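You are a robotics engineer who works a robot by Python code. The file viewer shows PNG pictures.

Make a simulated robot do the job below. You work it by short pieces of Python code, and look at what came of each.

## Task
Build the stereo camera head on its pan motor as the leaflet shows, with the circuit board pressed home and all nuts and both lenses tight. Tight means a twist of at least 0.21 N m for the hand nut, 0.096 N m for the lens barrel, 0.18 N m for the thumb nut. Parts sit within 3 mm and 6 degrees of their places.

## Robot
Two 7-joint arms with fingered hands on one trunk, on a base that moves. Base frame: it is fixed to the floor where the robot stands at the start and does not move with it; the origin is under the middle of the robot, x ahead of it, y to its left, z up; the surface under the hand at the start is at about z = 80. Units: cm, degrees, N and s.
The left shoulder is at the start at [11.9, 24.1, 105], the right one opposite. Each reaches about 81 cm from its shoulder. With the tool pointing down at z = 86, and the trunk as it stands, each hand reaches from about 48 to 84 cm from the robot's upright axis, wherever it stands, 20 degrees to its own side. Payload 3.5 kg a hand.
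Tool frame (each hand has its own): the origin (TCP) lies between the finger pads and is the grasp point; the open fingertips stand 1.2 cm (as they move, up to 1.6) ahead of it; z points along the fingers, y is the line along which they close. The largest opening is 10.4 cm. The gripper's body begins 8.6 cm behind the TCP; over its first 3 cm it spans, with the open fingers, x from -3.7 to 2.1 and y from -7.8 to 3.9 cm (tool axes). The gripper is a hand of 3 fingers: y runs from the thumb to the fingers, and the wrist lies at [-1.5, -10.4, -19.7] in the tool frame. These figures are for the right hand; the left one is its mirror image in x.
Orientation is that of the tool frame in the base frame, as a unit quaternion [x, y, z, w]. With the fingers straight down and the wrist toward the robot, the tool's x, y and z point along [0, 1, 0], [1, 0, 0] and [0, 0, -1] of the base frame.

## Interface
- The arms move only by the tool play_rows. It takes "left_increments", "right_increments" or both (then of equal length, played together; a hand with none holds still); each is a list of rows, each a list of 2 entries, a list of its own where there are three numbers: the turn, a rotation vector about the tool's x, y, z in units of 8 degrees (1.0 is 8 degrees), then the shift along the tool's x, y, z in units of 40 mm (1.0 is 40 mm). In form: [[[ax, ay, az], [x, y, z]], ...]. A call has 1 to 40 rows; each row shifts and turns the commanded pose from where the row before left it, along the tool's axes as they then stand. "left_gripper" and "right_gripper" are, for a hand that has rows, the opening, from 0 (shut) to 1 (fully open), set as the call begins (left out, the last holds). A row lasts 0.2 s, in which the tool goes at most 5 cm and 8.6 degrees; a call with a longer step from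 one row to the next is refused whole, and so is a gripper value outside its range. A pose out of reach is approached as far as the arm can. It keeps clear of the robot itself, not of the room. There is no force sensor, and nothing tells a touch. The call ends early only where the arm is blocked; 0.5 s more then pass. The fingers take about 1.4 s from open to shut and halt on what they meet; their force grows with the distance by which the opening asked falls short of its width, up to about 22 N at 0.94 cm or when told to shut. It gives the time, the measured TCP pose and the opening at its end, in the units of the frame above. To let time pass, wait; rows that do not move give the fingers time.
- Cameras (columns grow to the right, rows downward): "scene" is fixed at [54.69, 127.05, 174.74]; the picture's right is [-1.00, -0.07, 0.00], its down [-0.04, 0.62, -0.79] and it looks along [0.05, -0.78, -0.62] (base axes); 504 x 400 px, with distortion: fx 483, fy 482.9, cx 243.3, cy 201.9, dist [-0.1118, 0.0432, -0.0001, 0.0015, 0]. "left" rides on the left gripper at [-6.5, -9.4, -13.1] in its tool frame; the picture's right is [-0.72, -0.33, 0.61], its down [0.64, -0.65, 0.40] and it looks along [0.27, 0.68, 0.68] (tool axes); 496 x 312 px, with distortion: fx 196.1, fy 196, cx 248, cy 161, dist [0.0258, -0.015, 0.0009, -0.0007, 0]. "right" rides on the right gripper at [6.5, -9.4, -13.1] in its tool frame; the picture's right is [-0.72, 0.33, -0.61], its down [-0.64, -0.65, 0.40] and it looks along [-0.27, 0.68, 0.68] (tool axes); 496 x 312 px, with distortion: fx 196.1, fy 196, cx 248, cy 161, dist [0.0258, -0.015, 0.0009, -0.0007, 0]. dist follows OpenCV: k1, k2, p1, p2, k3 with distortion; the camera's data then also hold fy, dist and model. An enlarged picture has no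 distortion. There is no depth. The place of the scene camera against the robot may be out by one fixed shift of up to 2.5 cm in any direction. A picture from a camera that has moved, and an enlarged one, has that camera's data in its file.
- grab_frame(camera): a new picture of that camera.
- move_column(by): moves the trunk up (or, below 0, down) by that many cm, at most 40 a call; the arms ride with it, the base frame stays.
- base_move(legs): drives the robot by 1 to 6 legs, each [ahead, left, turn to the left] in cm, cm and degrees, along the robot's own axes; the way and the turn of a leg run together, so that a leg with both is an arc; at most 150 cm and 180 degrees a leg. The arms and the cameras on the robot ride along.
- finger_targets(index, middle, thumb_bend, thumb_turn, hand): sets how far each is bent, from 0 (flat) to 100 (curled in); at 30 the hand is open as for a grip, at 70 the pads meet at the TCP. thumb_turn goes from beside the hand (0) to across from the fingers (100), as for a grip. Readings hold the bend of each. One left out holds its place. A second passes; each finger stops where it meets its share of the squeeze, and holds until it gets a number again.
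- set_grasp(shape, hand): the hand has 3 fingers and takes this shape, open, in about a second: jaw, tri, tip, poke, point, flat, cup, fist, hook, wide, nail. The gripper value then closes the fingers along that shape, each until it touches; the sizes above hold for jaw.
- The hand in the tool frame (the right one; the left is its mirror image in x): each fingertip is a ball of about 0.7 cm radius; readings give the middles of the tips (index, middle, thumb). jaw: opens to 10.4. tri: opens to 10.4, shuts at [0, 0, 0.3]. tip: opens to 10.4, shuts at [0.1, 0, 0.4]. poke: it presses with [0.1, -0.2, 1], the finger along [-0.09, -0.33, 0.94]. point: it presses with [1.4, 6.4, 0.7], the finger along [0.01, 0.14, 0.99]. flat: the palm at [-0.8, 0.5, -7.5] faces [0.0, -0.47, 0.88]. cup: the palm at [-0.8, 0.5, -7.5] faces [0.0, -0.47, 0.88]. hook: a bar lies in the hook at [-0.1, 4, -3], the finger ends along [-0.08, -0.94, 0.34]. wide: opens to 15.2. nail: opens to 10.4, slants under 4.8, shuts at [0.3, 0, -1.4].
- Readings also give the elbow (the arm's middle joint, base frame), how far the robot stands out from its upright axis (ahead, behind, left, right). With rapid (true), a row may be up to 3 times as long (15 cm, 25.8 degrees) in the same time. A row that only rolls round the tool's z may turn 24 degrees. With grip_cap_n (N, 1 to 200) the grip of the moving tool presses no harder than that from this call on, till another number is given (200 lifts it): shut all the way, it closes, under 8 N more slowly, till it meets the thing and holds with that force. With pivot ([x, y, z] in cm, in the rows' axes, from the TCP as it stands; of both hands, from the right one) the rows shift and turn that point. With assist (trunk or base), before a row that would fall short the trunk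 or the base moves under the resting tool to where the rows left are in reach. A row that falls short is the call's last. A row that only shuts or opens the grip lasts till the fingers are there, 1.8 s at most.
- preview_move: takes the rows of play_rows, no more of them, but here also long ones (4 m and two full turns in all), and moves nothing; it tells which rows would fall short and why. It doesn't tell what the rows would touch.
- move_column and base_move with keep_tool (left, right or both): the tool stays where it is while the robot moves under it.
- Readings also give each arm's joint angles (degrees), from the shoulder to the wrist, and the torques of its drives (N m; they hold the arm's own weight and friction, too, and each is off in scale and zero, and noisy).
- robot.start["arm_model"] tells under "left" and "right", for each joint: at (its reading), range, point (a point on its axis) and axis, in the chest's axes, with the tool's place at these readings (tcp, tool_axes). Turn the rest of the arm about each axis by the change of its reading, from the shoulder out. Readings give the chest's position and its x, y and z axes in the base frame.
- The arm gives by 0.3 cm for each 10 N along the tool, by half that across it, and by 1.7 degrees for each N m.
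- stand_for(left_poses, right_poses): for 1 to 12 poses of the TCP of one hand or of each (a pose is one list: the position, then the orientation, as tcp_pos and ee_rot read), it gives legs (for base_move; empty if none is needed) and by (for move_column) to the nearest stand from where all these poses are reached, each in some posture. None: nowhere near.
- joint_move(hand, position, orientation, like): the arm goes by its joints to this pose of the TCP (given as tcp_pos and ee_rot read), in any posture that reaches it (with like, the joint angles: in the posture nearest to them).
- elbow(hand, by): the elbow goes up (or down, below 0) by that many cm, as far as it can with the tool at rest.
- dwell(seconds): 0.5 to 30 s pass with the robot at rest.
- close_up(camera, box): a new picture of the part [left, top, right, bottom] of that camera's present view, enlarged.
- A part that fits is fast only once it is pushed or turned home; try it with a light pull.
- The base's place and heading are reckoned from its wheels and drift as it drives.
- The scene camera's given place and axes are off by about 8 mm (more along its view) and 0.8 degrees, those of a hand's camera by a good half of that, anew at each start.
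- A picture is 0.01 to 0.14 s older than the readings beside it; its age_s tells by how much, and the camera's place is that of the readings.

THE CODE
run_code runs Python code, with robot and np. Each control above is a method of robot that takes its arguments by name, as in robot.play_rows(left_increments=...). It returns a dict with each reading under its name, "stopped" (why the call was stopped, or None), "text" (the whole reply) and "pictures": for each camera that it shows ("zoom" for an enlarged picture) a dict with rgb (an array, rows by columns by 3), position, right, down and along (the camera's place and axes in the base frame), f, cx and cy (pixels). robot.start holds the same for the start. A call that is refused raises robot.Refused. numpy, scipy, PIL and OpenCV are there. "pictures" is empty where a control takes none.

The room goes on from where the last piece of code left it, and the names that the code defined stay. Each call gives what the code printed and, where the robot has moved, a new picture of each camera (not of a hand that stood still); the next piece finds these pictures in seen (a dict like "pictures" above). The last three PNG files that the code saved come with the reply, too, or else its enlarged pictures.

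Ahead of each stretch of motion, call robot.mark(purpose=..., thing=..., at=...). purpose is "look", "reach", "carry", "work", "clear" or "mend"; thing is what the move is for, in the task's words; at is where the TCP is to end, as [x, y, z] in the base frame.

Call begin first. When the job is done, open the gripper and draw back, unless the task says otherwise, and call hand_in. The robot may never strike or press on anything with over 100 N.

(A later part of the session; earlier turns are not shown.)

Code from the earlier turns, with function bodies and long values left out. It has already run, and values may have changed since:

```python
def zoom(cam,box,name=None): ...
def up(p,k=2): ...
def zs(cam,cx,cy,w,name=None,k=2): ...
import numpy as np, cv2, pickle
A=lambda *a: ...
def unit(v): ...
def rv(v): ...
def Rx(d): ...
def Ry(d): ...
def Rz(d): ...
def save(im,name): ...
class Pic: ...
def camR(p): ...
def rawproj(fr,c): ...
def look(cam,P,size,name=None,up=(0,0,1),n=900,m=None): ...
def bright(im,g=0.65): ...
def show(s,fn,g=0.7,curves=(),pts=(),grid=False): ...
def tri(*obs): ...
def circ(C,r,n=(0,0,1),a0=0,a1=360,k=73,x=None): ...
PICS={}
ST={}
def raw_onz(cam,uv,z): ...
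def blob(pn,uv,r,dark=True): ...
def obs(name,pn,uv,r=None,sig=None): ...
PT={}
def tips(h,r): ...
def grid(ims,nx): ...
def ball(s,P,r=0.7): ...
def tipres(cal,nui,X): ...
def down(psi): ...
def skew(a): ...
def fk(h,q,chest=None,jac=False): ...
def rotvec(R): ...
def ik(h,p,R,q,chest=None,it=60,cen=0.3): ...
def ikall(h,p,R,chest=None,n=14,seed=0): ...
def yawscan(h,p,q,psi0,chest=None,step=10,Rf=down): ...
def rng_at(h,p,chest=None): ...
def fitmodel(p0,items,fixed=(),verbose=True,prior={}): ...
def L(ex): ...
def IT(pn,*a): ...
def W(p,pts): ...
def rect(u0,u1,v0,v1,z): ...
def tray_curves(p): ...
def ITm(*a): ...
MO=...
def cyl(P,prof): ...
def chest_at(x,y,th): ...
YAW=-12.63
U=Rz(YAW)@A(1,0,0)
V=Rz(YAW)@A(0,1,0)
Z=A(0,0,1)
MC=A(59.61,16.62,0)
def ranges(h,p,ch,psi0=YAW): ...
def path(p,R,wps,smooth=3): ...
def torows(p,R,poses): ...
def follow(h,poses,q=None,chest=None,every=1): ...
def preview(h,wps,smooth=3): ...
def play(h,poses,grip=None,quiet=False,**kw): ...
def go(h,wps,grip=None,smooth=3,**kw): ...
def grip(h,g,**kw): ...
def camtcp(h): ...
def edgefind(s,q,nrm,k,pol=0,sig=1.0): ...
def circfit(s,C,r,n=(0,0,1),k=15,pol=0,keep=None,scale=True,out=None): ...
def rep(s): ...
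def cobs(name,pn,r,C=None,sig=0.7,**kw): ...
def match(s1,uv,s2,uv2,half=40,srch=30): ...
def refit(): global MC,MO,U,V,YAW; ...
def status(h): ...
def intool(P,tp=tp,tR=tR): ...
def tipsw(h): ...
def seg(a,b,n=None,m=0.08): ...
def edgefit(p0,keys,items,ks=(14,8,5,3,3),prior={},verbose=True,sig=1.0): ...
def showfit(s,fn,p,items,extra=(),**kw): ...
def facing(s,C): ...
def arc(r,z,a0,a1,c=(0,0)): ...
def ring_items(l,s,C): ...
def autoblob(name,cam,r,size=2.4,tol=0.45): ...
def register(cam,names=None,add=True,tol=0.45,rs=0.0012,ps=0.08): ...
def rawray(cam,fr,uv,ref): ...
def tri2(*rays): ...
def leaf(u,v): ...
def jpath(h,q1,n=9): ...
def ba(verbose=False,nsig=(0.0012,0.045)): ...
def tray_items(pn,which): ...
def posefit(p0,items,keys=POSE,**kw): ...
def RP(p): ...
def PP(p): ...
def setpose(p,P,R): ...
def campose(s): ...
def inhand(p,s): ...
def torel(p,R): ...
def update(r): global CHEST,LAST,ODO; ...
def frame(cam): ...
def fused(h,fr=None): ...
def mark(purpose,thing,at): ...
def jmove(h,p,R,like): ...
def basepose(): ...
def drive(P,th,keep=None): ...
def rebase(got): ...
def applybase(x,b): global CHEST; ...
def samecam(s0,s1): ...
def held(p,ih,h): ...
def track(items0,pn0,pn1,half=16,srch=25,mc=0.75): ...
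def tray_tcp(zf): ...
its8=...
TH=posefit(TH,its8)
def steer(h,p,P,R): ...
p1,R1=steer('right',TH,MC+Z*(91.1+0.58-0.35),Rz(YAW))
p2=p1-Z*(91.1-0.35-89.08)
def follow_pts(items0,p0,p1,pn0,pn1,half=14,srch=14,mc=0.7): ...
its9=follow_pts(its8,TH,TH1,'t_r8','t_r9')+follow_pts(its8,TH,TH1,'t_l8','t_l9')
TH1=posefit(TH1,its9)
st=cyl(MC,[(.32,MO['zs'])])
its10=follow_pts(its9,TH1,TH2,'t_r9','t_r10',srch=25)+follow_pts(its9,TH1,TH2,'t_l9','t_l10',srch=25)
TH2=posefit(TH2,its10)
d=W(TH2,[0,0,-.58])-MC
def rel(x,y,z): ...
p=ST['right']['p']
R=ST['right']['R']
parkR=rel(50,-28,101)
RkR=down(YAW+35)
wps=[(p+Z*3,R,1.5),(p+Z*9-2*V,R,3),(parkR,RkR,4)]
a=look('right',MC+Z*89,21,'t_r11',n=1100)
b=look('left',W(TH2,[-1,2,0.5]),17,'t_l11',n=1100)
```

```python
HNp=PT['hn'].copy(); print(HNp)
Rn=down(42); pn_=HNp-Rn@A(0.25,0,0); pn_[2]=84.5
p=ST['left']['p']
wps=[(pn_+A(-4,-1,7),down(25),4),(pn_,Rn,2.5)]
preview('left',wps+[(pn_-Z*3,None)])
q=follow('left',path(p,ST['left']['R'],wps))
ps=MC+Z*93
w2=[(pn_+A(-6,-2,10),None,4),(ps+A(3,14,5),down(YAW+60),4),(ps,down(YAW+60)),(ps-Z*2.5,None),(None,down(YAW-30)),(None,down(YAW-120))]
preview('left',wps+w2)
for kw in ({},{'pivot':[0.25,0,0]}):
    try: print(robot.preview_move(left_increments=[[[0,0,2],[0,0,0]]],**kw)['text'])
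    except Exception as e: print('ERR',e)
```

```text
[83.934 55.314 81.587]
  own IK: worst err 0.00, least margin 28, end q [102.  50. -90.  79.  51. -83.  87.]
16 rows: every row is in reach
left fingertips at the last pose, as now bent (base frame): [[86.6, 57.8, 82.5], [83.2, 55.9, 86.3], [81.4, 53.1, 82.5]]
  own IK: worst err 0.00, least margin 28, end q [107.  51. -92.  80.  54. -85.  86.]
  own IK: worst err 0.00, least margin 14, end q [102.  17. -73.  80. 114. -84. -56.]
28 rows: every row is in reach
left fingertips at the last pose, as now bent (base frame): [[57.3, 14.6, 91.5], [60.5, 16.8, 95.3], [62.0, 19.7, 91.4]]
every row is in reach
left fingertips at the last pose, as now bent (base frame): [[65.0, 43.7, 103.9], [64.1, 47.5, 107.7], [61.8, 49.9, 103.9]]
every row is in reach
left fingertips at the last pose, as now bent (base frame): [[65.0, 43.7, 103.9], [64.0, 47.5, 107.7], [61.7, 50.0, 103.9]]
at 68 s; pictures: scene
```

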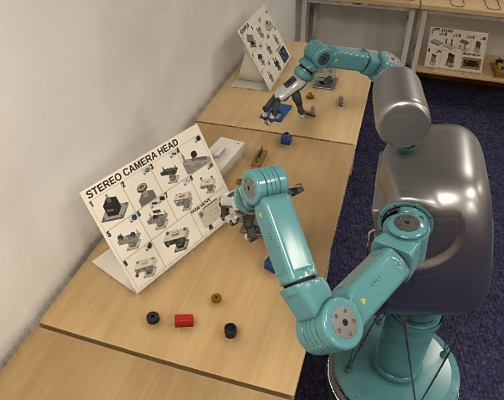

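```python
def shape(h,s):
    r=robot.set_grasp(shape=s,hand=h); update(r)
mark('reach','hand nut',[pn_[0],pn_[1],81.6])
shape('left','jaw')
go('left',wps,grip=0.46)
a=look('left',HNp-Z*.6,7,'n_l2'); b=look('scene',HNp+Z*.5,10,'n_s2'); T=tipsw('left')
cs=cyl(HNp,[(1.55,HNp[2]),(.43,HNp[2]),(1.55,80.25)])
show(a,'a.png',curves=cs+[ball(a,t) for t in T]); show(b,'b.png',curves=cs+[ball(b,t) for t in T])
register('left',['hn','tnL'])
```

```text
left t=72.8 stop=None cmd=[84.102 55.128 84.5  ] real-cmd=[-0.01  -0.045 -0.024] rot=[-0.052  0.246  0.039] gap=4.74 bend=[52.0, 51.0, 53.0, 100.0]
   tips=[[-0.56, 3.01, 0.44], [1.11, 3.1, 0.34], [-0.03, -3.15, 0.33]] q=[ 89.5  47.9 -64.3  79.5  40.  -93.8  77.1] tq=[13.12  1.43  4.8   1.68 -0.94  0.33 -0.16]
register l31 shift [-0.028  0.029  0.016] rot [0.009 0.006 0.005] {'hn': [-0.0, -0.0]}
at 73 s; pictures: scene, left, a.png, b.png
```

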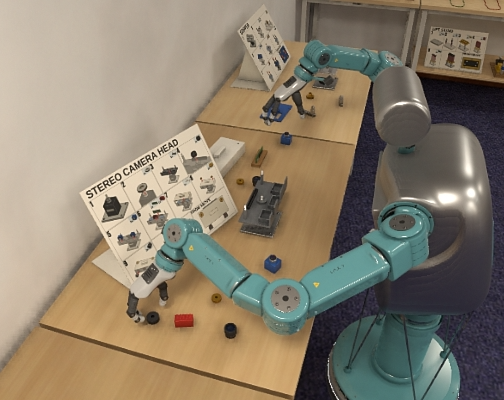

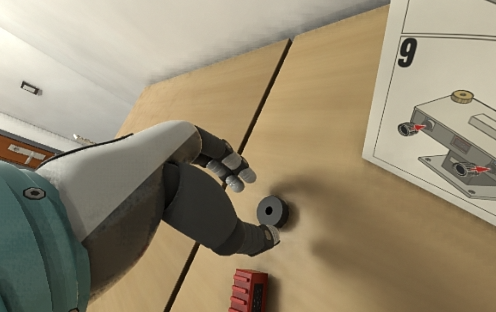

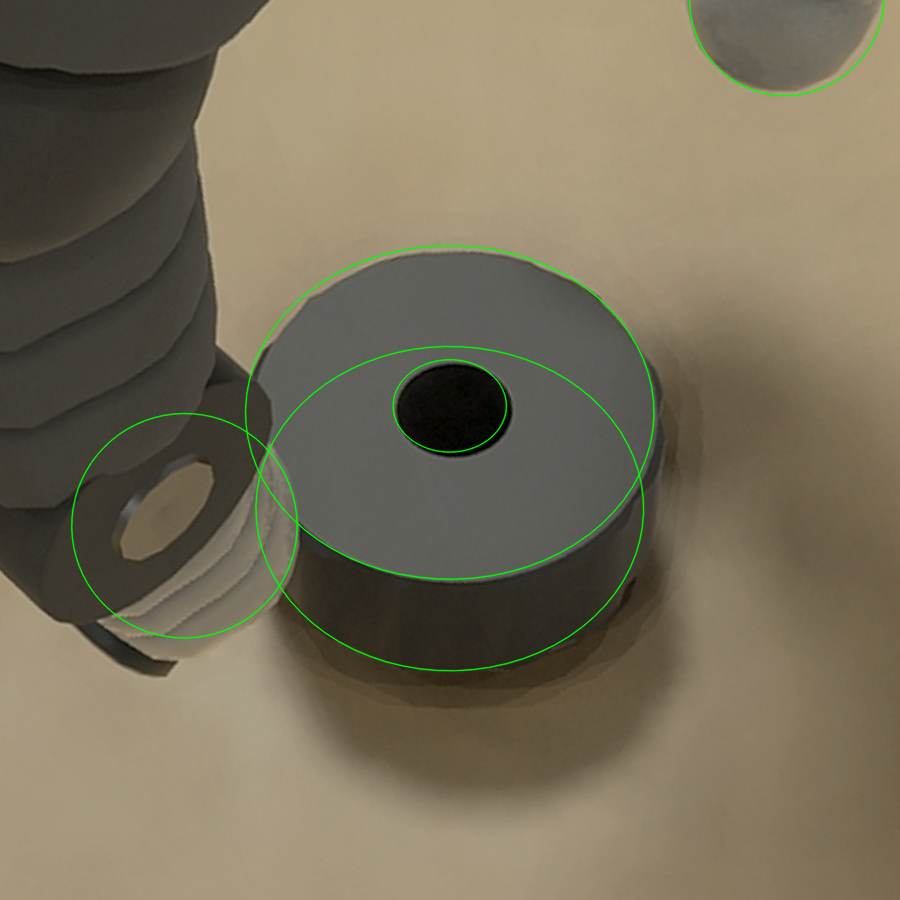

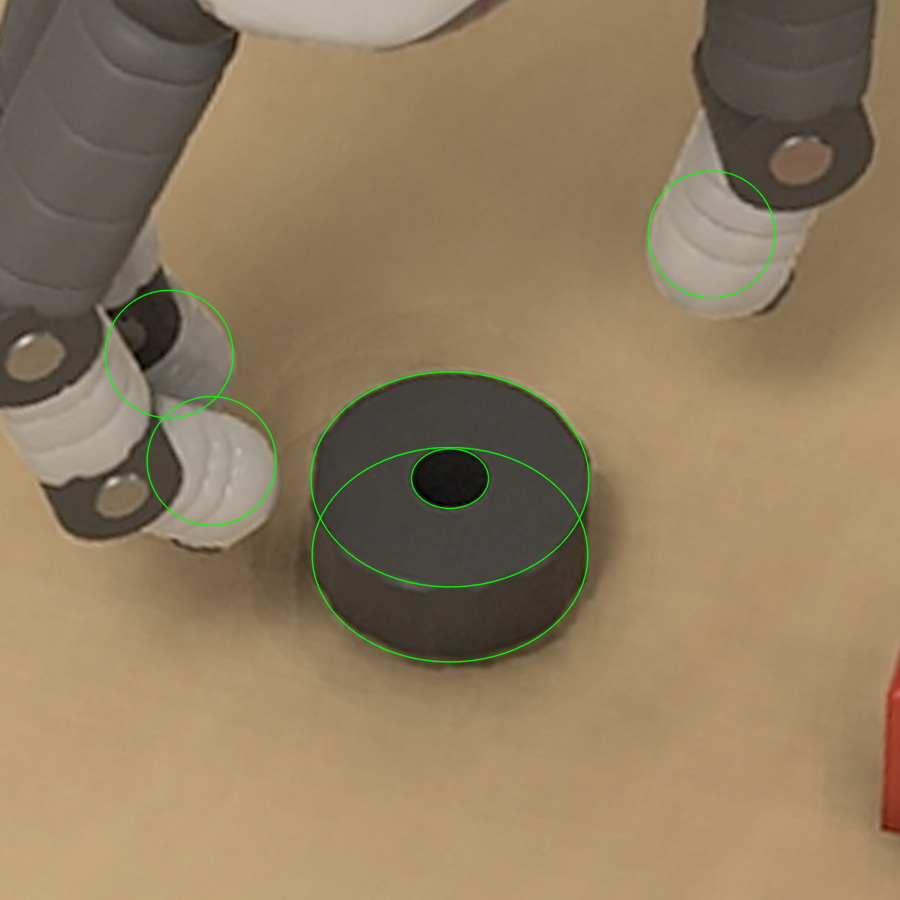

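```python
pg=pn_.copy()+A(0.02,-0.02,0); pg[2]=81.62
go('left',[(pg,None,1.0)],quiet=True)
grip('left',0.0,grip_cap_n=12)
mark('carry','hand nut',MC+Z*91)
go('left',[(pg+Z*4,None,1.3)])
C=HNp+Z*4
a=look('left',C-Z*.6,7,'n_l3'); b=look('scene',C-Z*.3,8,'n_s3'); T=tipsw('left')
cs=cyl(C,[(1.55,C[2]),(.43,C[2]),(1.55,C[2]-1.34)])
show(a,'a.png',curves=cs); show(b,'b.png',curves=cs)
```

```text
left t=75.5 stop=None cmd=[84.122 55.108 81.62 ] real-cmd=[ 0.057 -0.097 -0.026] rot=[-0.013  0.165 -0.04 ] gap=2.62 bend=[61.0, 61.0, 59.0, 100.0]
   tips=[[-0.6, 1.81, 0.4], [1.11, 1.96, 0.37], [-0.07, -2.14, 0.31]] q=[ 87.3  47.8 -66.6  78.7  39.4 -90.1  79.3] tq=[13.5   1.83  5.16  1.75 -0.88  0.17 -0.11]
left t=77.2 stop=None cmd=[84.122 55.108 85.62 ] real-cmd=[ 0.06  -0.021  0.104] rot=[-0.088  0.156 -0.053] gap=2.47 bend=[62.0, 61.0, 61.0, 100.0]
   tips=[[-0.6, 1.81, 0.4], [1.11, 1.96, 0.37], [-0.07, -2.14, 0.31]] q=[ 91.1  47.8 -64.7  79.2  40.7 -94.5  76.4] tq=[13.16  1.86  5.09  1.63 -0.92  0.21 -0.03]
at 77 s; pictures: scene, left, a.png, b.png
```

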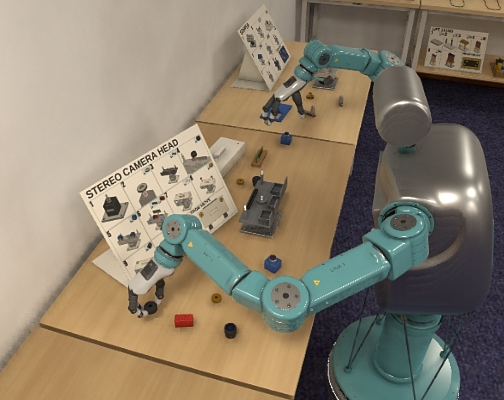

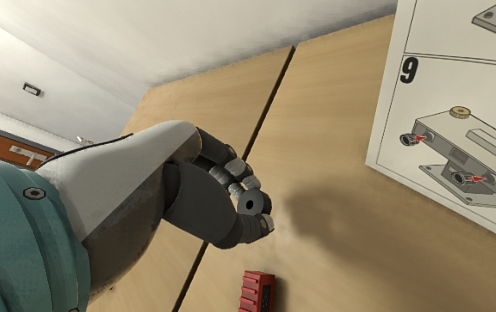

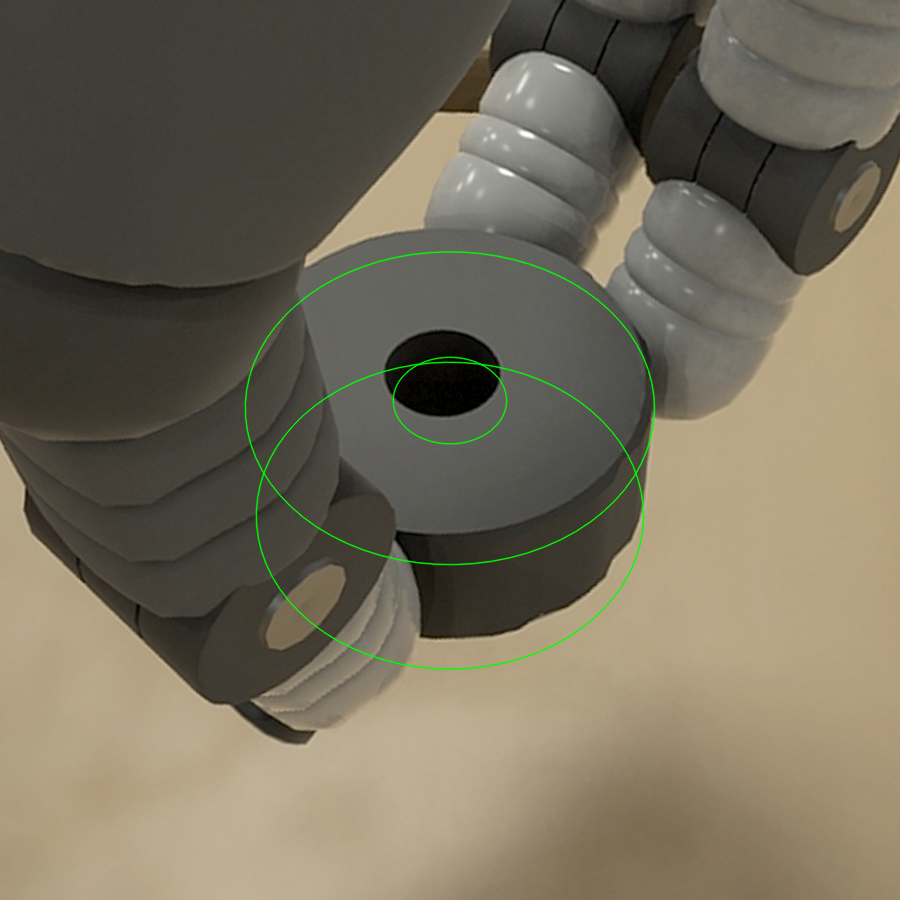

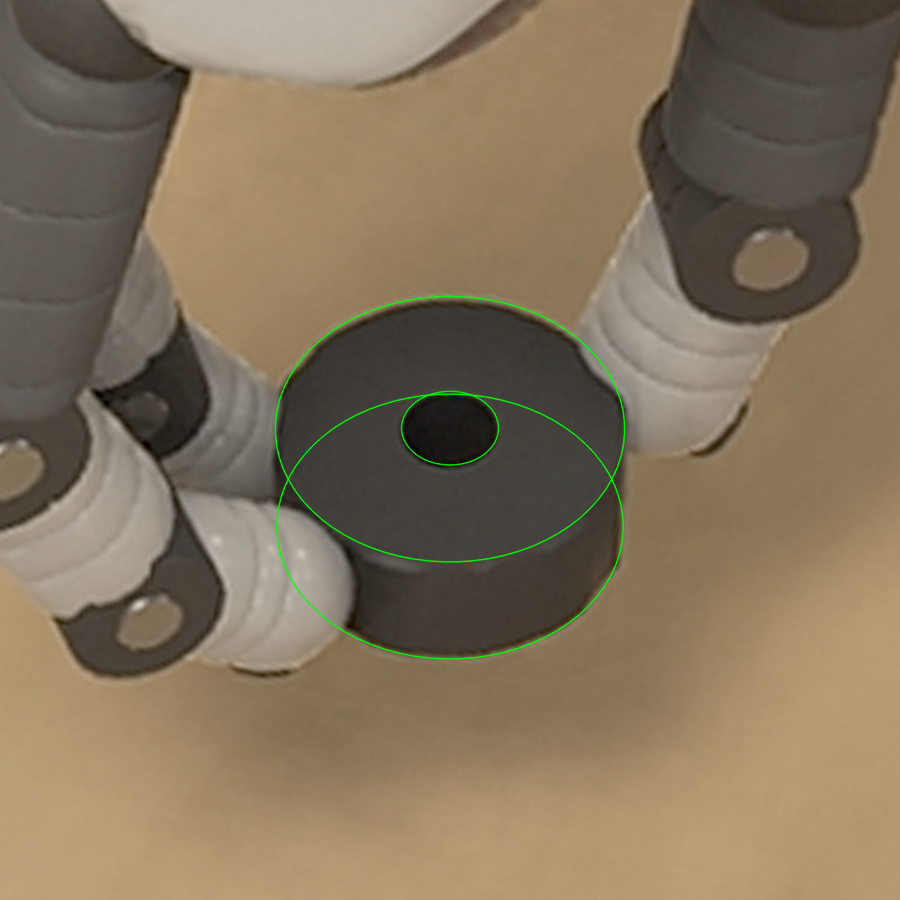

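```python
X,e=tri(('n_l3',blob('n_l3',(442,373),50)),('n_s3',blob('n_s3',(450,429),43))); print(X,e)
fl,fs=facing('n_l3',X),facing('n_s3',X)
items=[('n_l3',arc('rh',0,0,360)),('n_s3',arc('rh',0,0,360)),('n_l3',arc('r',0,fl+100,fl+220)),('n_l3',arc('r',0,fl-10,fl+40)),('n_l3',arc('r2','hb',fl-5,fl+60)),('n_s3',arc('r2','hb',fs-30,fs+60)),('n_s3',arc('r',0,fs+140,fs+260))]
NH=edgefit(dict(x=X[0],y=X[1],z=X[2],yaw=0,rx=0,ry=0,rh=.435,r=1.53,r2=1.56,hb=-1.34),['x','y','z','rx','ry','rh','r'],items,ks=(8,6,4,3,3))
nih=inhand(NH,'n_l3'); print(nih[0],nih[1][:,2])
showfit('n_l3','a.png',NH,items); showfit('n_s3','b.png',NH,items)
```

```text
[83.894 55.462 85.733] [0.011 0.011]
x=83.903(0.00), y=55.464(0.00), z=85.737(0.00), rx=-0.021(0.29), ry=0.040(0.55), rh=0.436(0.00), r=1.528(0.01) | inl 0.75 [(4, -2.4, 0.3), (5, -2.7, 0.1)]
[ 0.466  0.044 -0.012] [ 0.    -0.002 -1.   ]
at 77 s; pictures: a.png, b.png
```

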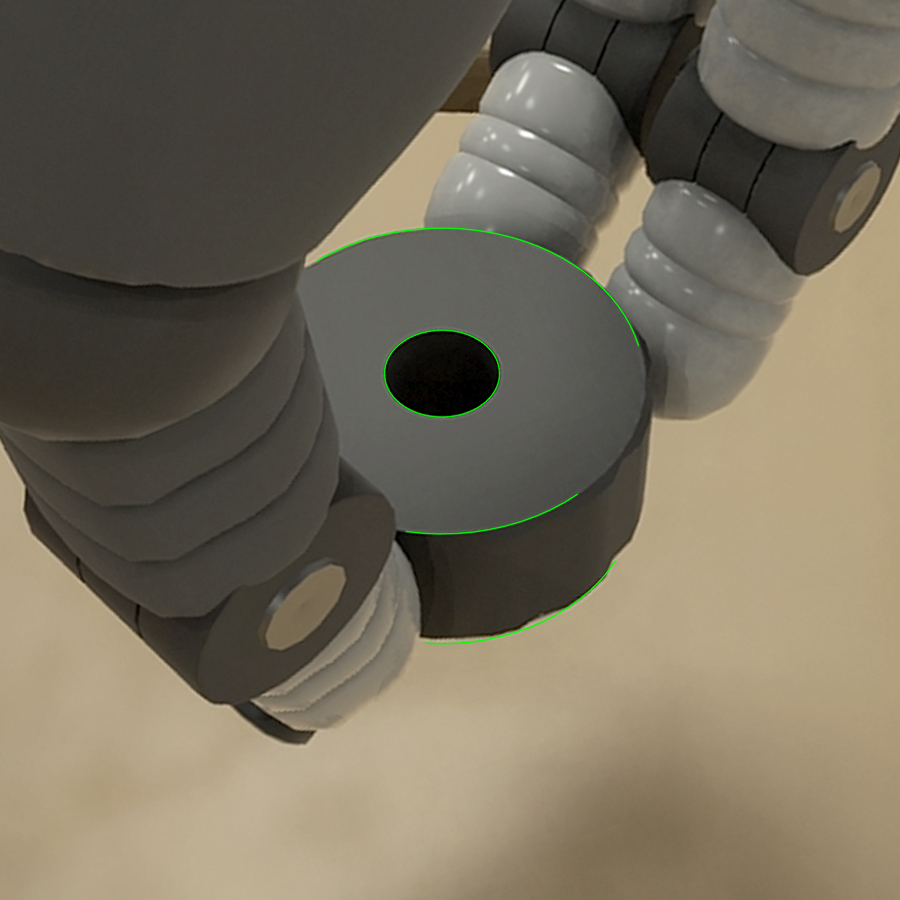

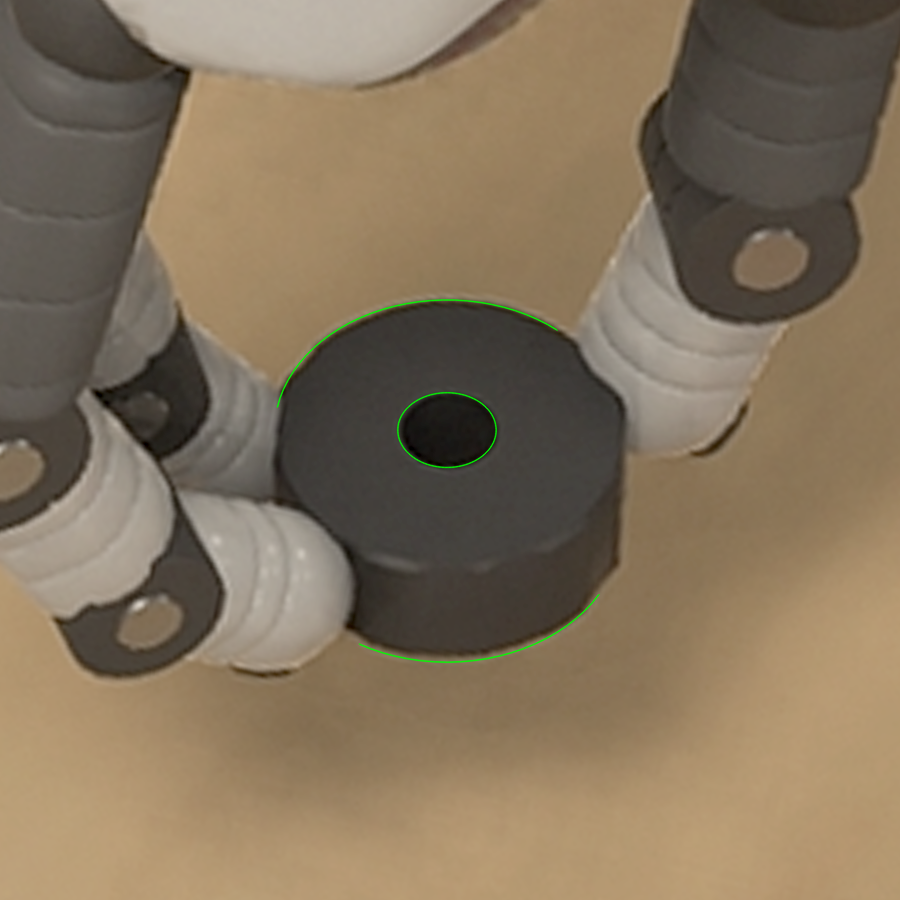

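```python
Rs=down(YAW+60); ps=MC+Z*(MO['zs']+0.35+1.59)-Rs@nih[0]
p=ST['left']['p']
wps=[(p+A(-4,-2,7),None,3),(ps+A(5,14,5.5),Rs,4),(ps+A(0,0,4.2),Rs,3.5),(ps,Rs,1.4)]
go('left',wps)
register('left'); register('right')
NH=held(NH,nih,'left'); C=PP(NH)
a=look('left',C-Z*1.3,7,'n_l4'); b=look('scene',C-Z*1.3,8,'n_s4'); c=look('right',C-Z*1.3,7,'n_r4')
cs=cyl(C,[(1.53,C[2]),(.436,C[2]),(1.55,C[2]-1.3)])+cyl(MC,[(.32,MO['zs']),(1.5,88.93)])
for s,f in zip((a,b,c),('a.png','b.png','c.png')): show(s,f,curves=cs)
```

```text
left t=81.7 stop=None cmd=[59.785 16.397 92.547] real-cmd=[ 0.207 -0.076  0.136] rot=[-0.021  0.025 -0.04 ] gap=2.49 bend=[62.0, 60.0, 60.0, 100.0]
   tips=[[-0.6, 1.81, 0.4], [1.11, 1.96, 0.37], [0.02, -2.03, 0.33]] q=[ 130.1   -6.1 -101.4   84.2   93.8 -109.8  143.1] tq=[12.31  2.47  4.17 -1.97 -0.68 -0.41 -0.12]
nothing found
register r34 shift [-0.072  0.062 -0.044] rot [0.024 0.045 0.024] {'tnR': [-0.0, 0.0]}
at 82 s; pictures: scene, left, a.png, b.png, c.png
```

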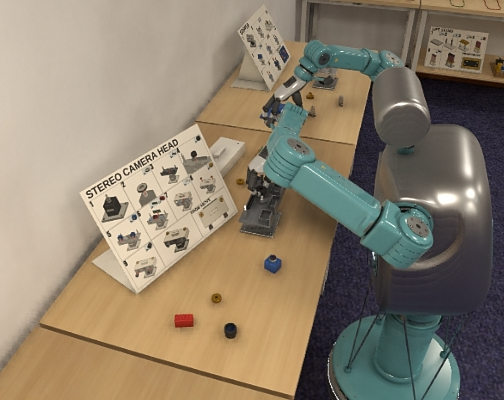

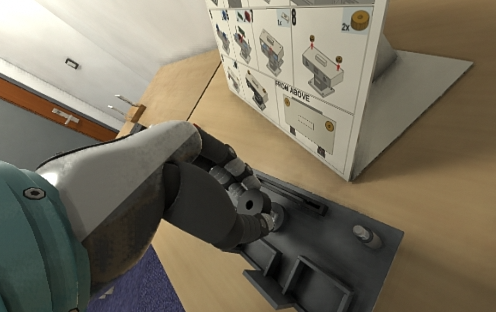

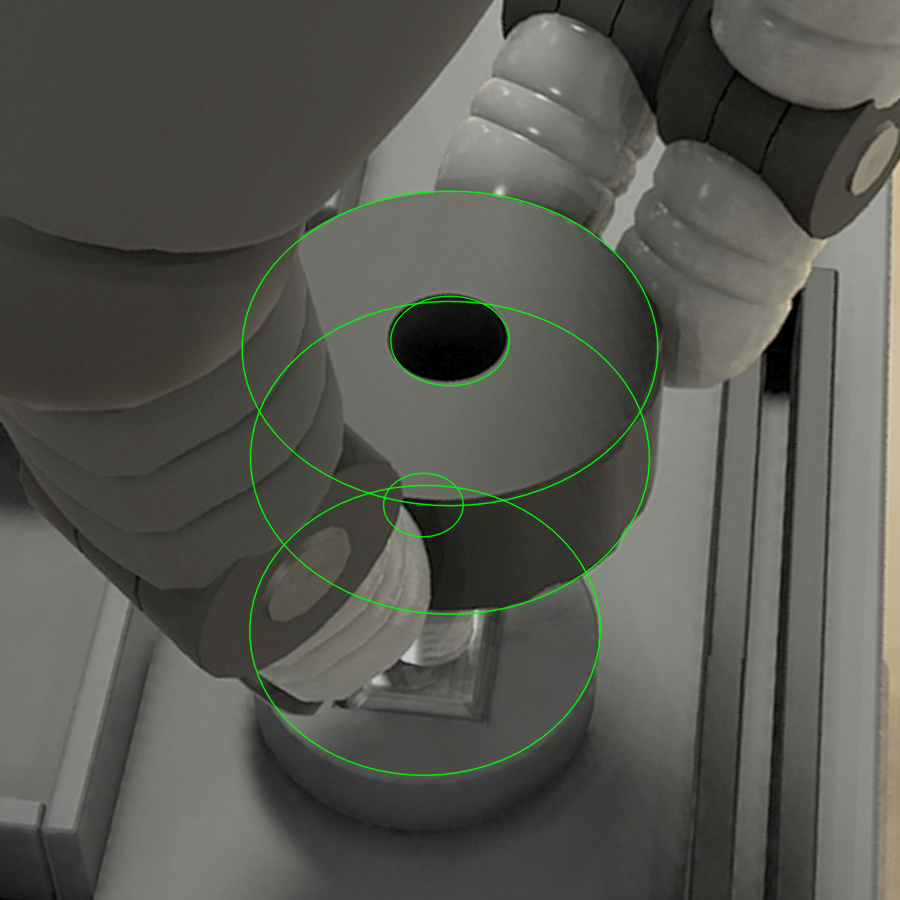

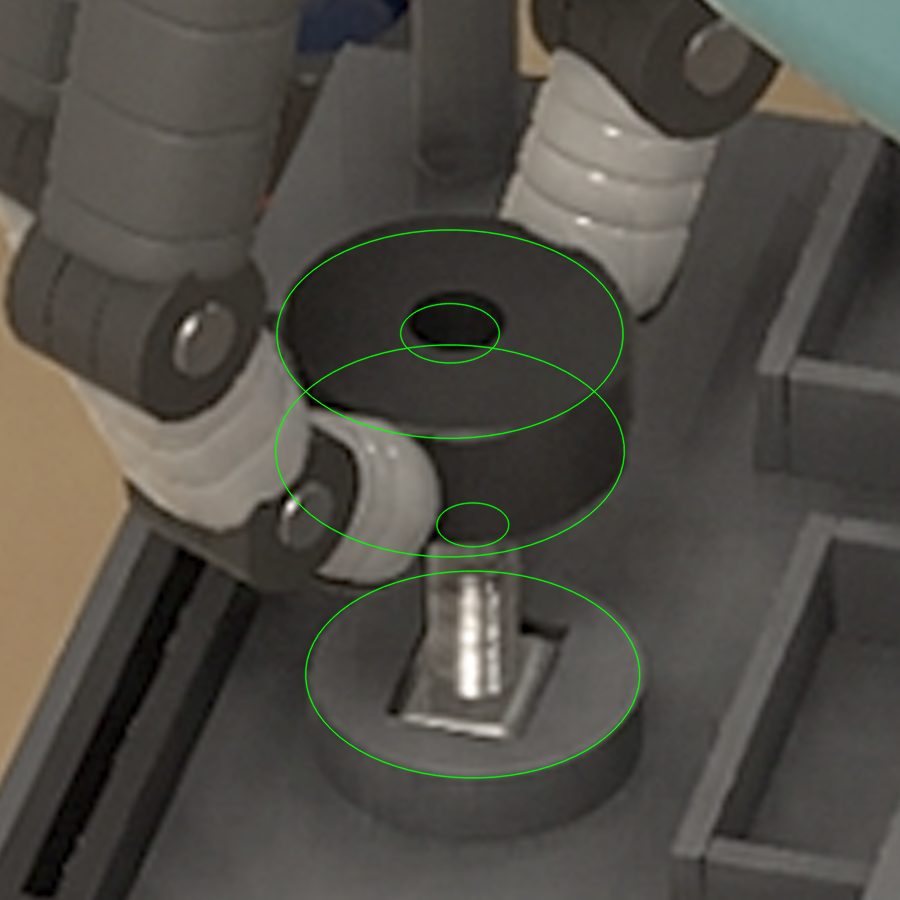

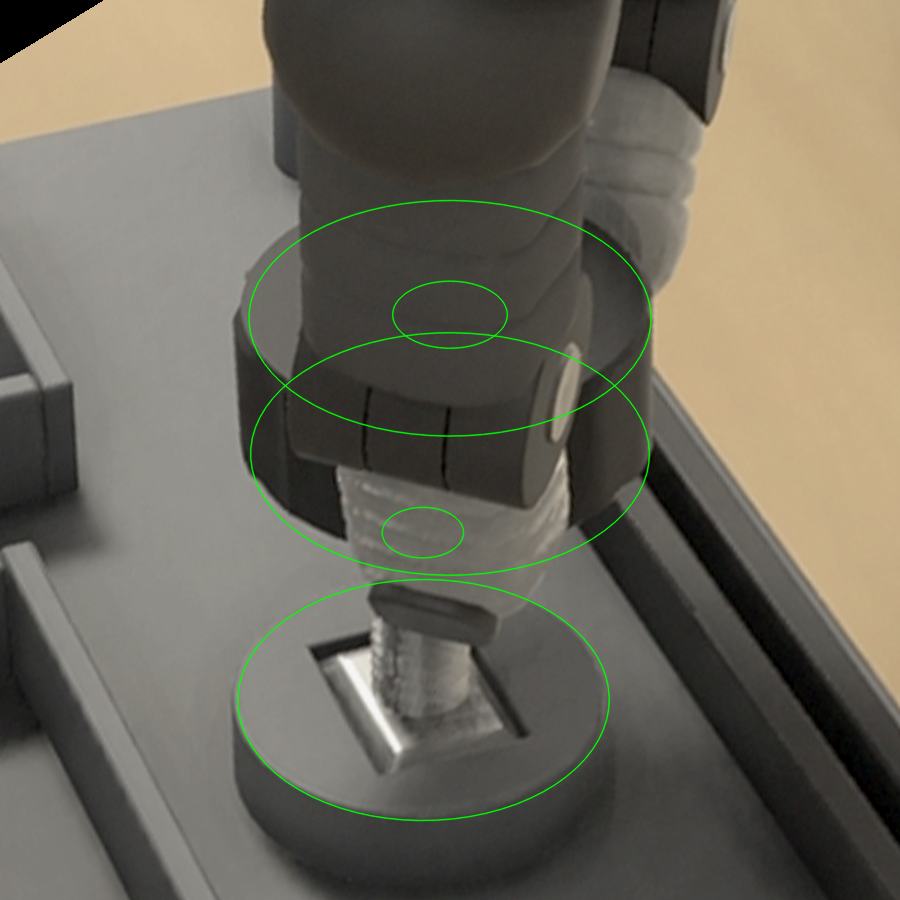

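```python
X,e=tri(('n_l4',blob('n_l4',(448,338),52)),('n_s4',blob('n_s4',(456,321),38))); print(X,e,X-MC,(X-MC)@U,(X-MC)@V)
def intool_s(P,pn):
    tp,tR=campose(pn); return tR.T@(P-tp)
print(intool_s(X,'n_l4'))
fl,fs=facing('n_l4',X),facing('n_s4',X)
items=[('n_l4',arc('rh',0,0,360)),('n_s4',arc('rh',0,0,360)),('n_l4',arc('r',0,fl+100,fl+220)),('n_l4',arc('r',0,fl-10,fl+40))]
N2=edgefit(dict(NH,x=X[0],y=X[1],z=X[2]),['x','y','z','rx','ry'],items,ks=(6,4,3,3))
```

```text
[59.641 16.614 92.786] [0.014 0.014] [ 0.17  -0.131 92.786] 0.19431803638486797 -0.09067787599546448
[ 0.456 -0.022 -0.103]
x=59.653(0.00), y=16.618(0.00), z=92.790(0.00), rx=-1.783(0.27), ry=-0.425(0.53) | inl 0.84 []
at 82 s; pictures: none, as the robot has not moved
```

```python
N2['rx']=-1.2; N2['ry']=-0.2
p1,R1=steer('left',N2,MC+Z*(MO['zs']+0.12+1.59),np.eye(3))
go('left',[(p1,R1,0.25)])
def nutpos(cams,C,rh,size=7,tag='n'):
    o=[];ims=[]
    for c in cams:
        s=look(c,C-Z*1.0,size,'%s_%d'%(tag,len(PICS)),n=600); uv=circfit(s,C,rh,k=22,pol=1); print(' ',c,s.name,rep(s)); o.append((s,uv)); ims.append(s)
    X,e=tri(*o); return X,e,ims
X,e,ims=nutpos(['left','scene'],MC+Z*92.33,.436); print(X,e,X-MC,intool_s(X,ims[0]))
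cs=cyl(X,[(1.53,X[2]),(.436,X[2])])+cyl(MC,[(1.5,88.93)])
save(np.hstack([show(s,None,curves=cs) for s in ims]),'a.png')
```

```text
left t=83.0 stop=None cmd=[59.58  16.518 92.081] real-cmd=[0.146 0.017 0.16 ] rot=[-0.19  -0.155  0.07 ] gap=2.49 bend=[62.0, 60.0, 60.0, 100.0]
   tips=[[-0.6, 1.81, 0.4], [1.11, 1.96, 0.37], [0.02, -2.03, 0.33]] q=[ 130.1   -5.1 -101.5   87.6   91.8 -108.5  140. ] tq=[12.78  2.57  4.48 -1.41 -0.76 -0.37 -0.15]
  left n_160 r=0.430 mad=0.22 inl=1.00 shift=[-6.7 -8.4]
  scene n_161 r=0.431 mad=0.15 inl=1.00 shift=[5.  7.7]
[59.415 16.886 92.328] [0.007 0.007] [-0.056  0.141 92.328] [ 0.47   0.005 -0.08 ]
at 83 s; pictures: scene, left, a.png
```

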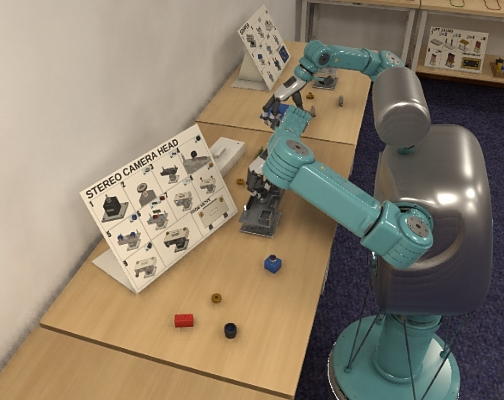

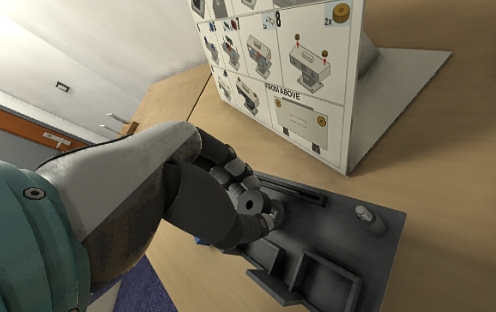

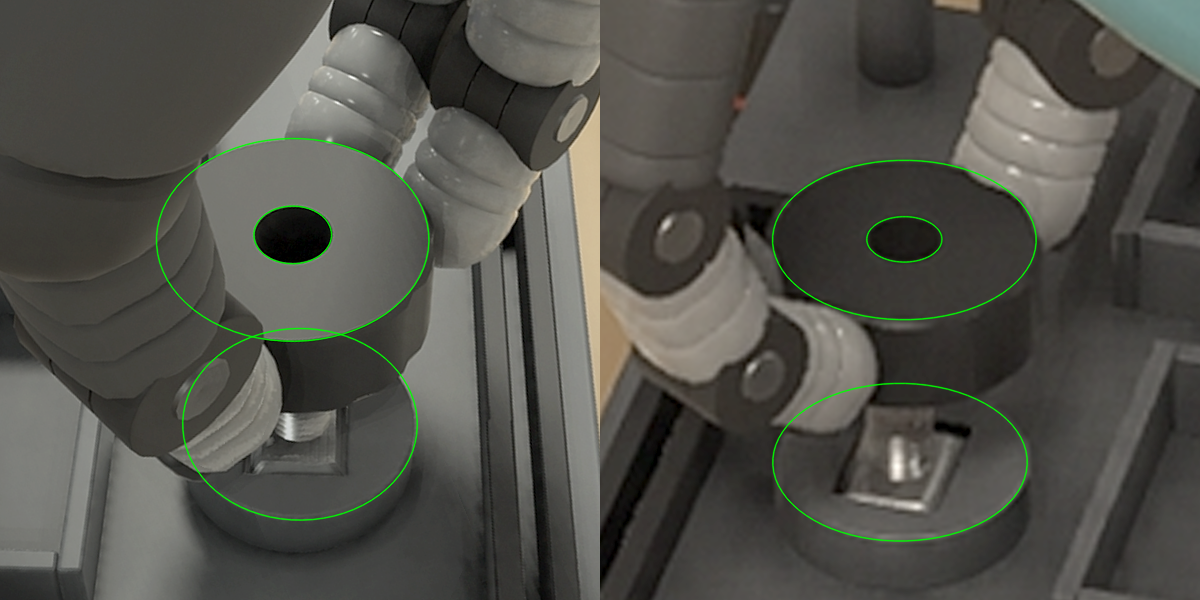

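```python
p=ST['left']['p']; R=ST['left']['R']; d=A(0.045,-0.11,0)
go('left',[(p+d-Z*0.05,R,0.15),(p+d-Z*0.65,R,0.2)])
X,e,ims=nutpos(['left','scene'],MC+Z*91.8,.436); print(X,e,X-MC,intool_s(X,ims[0]))
cs=cyl(X,[(1.53,X[2]),(.436,X[2])])+cyl(MC,[(1.5,88.93)])
save(np.hstack([show(s,None,curves=cs) for s in ims]),'a.png')
```

```text
left t=84.5 stop=None cmd=[59.625 16.408 91.431] real-cmd=[ 0.174 -0.065  0.173] rot=[-0.26  -0.165  0.067] gap=2.44 bend=[61.0, 61.0, 61.0, 100.0]
   tips=[[-0.6, 1.85, 0.38], [1.01, 1.95, 0.45], [-0.2, -1.97, 0.37]] q=[ 125.5   -5.1  -99.3   87.1   87.6 -110.8  140.3] tq=[12.32  1.62  4.68 -1.47 -0.67 -0.18 -0.12]
  left n_162 r=0.439 mad=0.49 inl=1.00 shift=[ 8.5 13.9]
  scene n_163 r=0.421 mad=0.25 inl=1.00 shift=[-1.  -2.8]
[59.513 16.59  91.727] [0.025 0.025] [ 0.042 -0.155 91.727] [ 0.377 -0.046 -0.118]
at 84 s; pictures: scene, left, a.png
```

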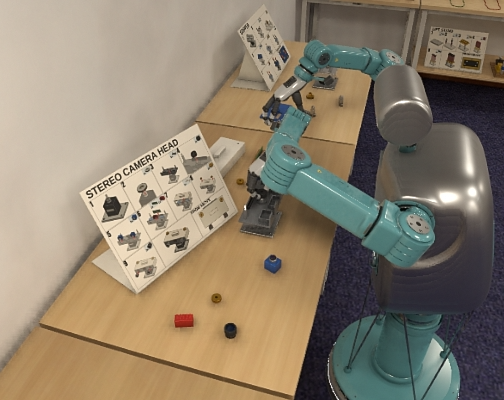

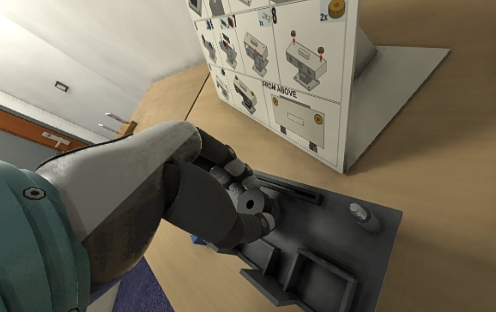

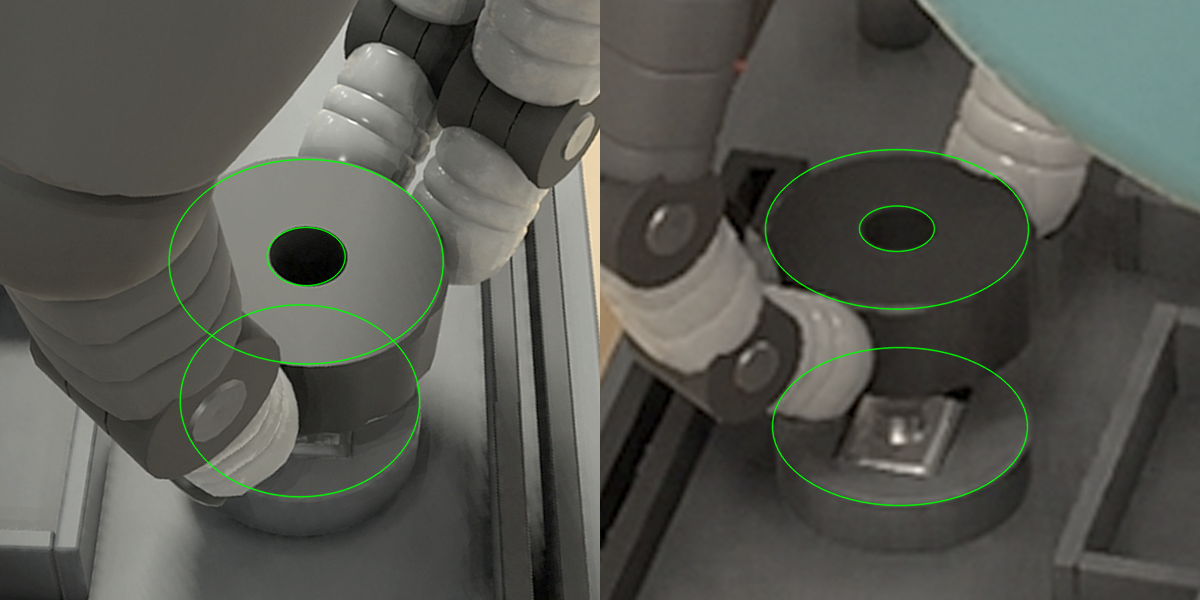

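```python
def nutfit(hcam,C,p0,keys=('x','y','z','rx','ry'),size=6,extra=(),rim=((100,220),(-10,40))):
    s=look(hcam,C-Z*.5,size,'n_%d'%len(PICS),n=800); fl=facing(s,C); o=[(s,circfit(s,C,p0['rh'],k=25,pol=1))]; ims=[s]
    items=[(s,arc('rh',0,0,360))]+[(s,arc('r',0,fl+a,fl+b)) for a,b in rim]
    for c in extra:
        t=look(c,C-Z*.5,size,'n_%d'%len(PICS),n=600); o.append((t,circfit(t,C,p0['rh'],k=25,pol=1))); items.append((t,arc('rh',0,0,360))); ims.append(t)
    X=tri(*o)[0] if extra else s.onz(o[0][1],C[2])
    p=edgefit(dict(p0,x=X[0],y=X[1],z=X[2],rx=0,ry=0),list(keys),items,ks=(8,5,3,3))
    return p,ims,items
N3,ims,items=nutfit('left',X,NH,extra=['scene']); print(W(N3,[0,0,-1.3])-MC)
showfit(ims[0],'a.png',N3,items); show(look('right',MC+Z*90.3,6),'b.png',curves=cyl(MC,[(1.5,88.93),(1.55,X[2]-1.3),(1.55,X[2])]))
```

```text
x=59.534(0.00), y=16.596(0.00), z=91.712(0.00), rx=2.660(0.31), ry=2.011(0.63) | inl 0.77 [(3, -0.2, 0.5)]
[ 0.012 -0.093 90.414]
at 84 s; pictures: a.png, b.png
```

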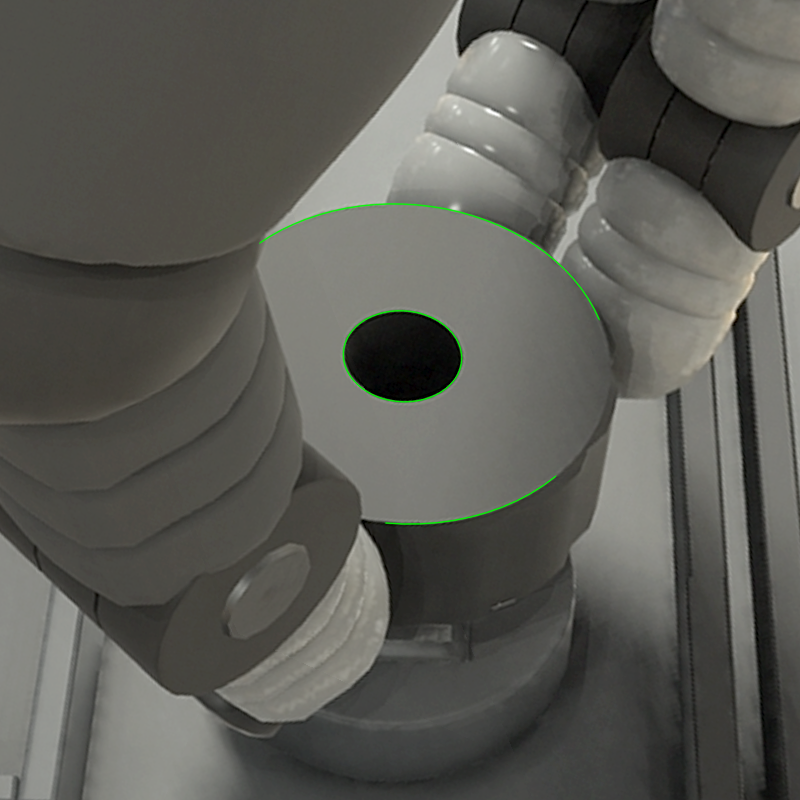

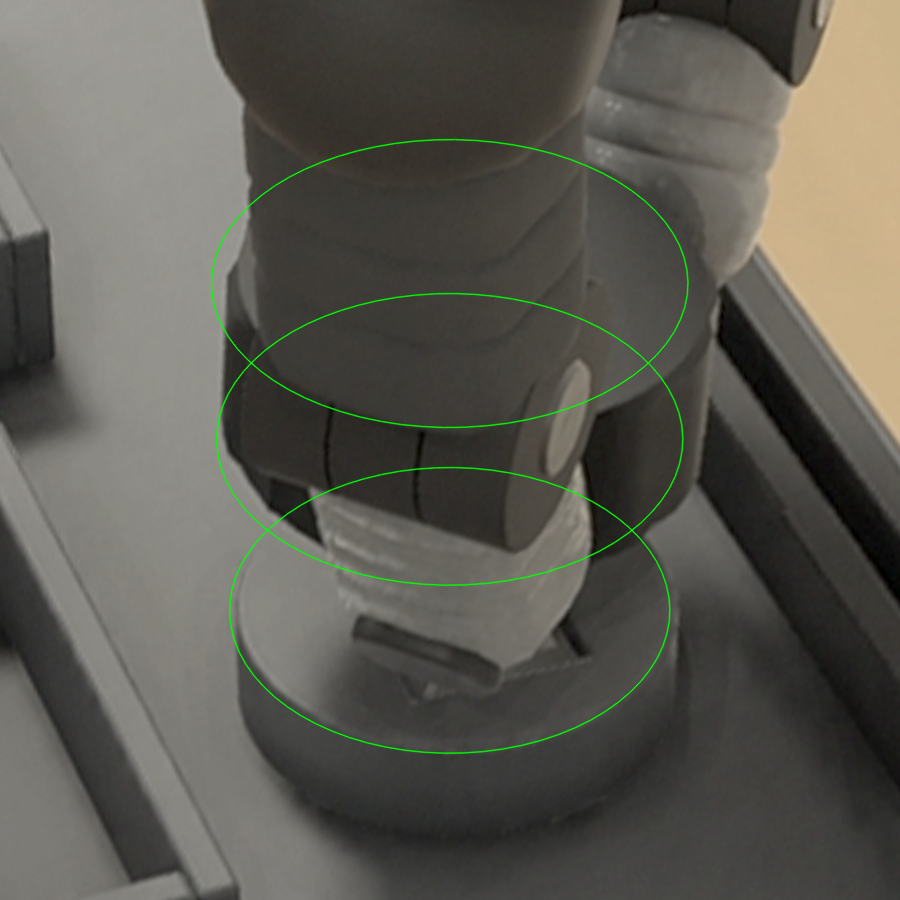

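```python
p=ST['left']['p']; R=ST['left']['R']; d=A(-0.05,0.09,0)
go('left',[(p+d-Z*0.1,R,0.15),(p+d-Z*0.5,R,0.2)])
N3,ims,items=nutfit('left',MC+Z*91.3,NH,extra=['scene']); print(W(N3,[0,0,-1.3])-MC, intool_s(PP(N3),ims[0]))
save(np.hstack([showfit(ims[0],None,N3,items)[100:700],showfit(ims[1],None,N3,items)]),'a.png')
```

```text
left t=85.7 stop=None cmd=[59.575 16.498 90.931] real-cmd=[ 0.147 -0.015  0.245] rot=[-0.256 -0.194  0.145] gap=2.45 bend=[61.0, 61.0, 60.0, 100.0]
   tips=[[-0.6, 1.85, 0.38], [1.01, 1.95, 0.45], [-0.2, -1.97, 0.37]] q=[ 125.1   -4.9  -99.6   87.7   87.3 -110.6  140.9] tq=[11.84  1.06  4.39 -0.97 -0.55 -0.4  -0.1 ]
x=59.439(0.00), y=16.783(0.00), z=91.275(0.00), rx=-0.053(0.28), ry=0.128(0.55) | inl 0.95 []
[-0.034  0.037 89.975] [ 0.414 -0.007 -0.094]
at 86 s; pictures: scene, left, a.png
```

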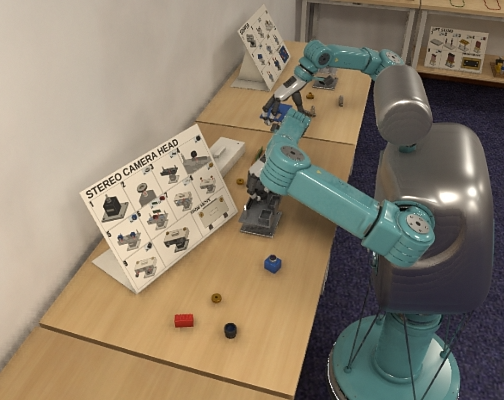

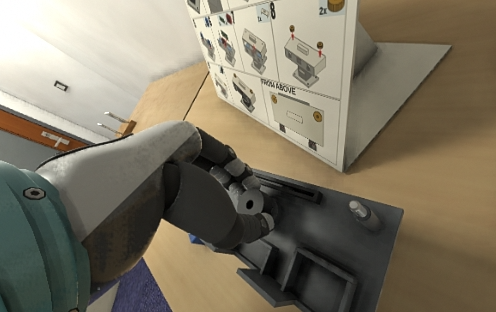

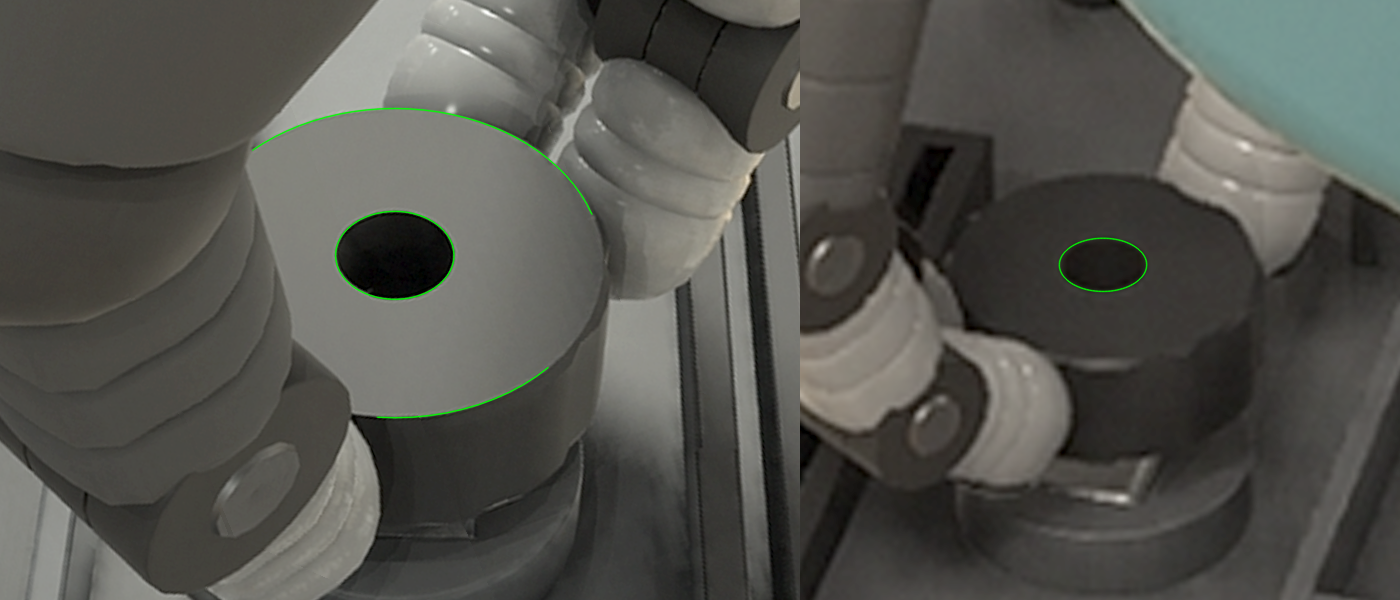

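```python
p=ST['left']['p']; R=ST['left']['R']
go('left',[(p-Z*0.4,R,0.2)])
N3,ims,items=nutfit('left',MC+Z*91.0,NH,extra=['scene']); print(W(N3,[0,0,-1.3])-MC, intool_s(PP(N3),ims[0]))
save(np.hstack([showfit(ims[0],None,N3,items)[100:700],showfit(ims[1],None,N3,items)]),'a.png')
```

```text
left t=86.5 stop=None cmd=[59.575 16.498 90.531] real-cmd=[ 0.239 -0.04   0.466] rot=[-0.338 -0.388  0.152] gap=2.48 bend=[62.0, 61.0, 61.0, 100.0]
   tips=[[-0.66, 1.85, 0.4], [1.09, 1.95, 0.33], [-0.2, -1.97, 0.37]] q=[ 124.8   -4.9  -99.8   87.6   87.  -110.4  141. ] tq=[ 9.79  0.73  3.05 -0.69 -0.01 -0.08 -0.16]
x=59.508(0.00), y=16.777(0.00), z=91.186(0.01), rx=-0.004(0.29), ry=-0.223(0.59) | inl 0.73 [(3, -0.7, 0.4)]
[ 0.043  0.032 89.886] [ 0.443 -0.01  -0.185]
at 87 s; pictures: scene, a.png
```

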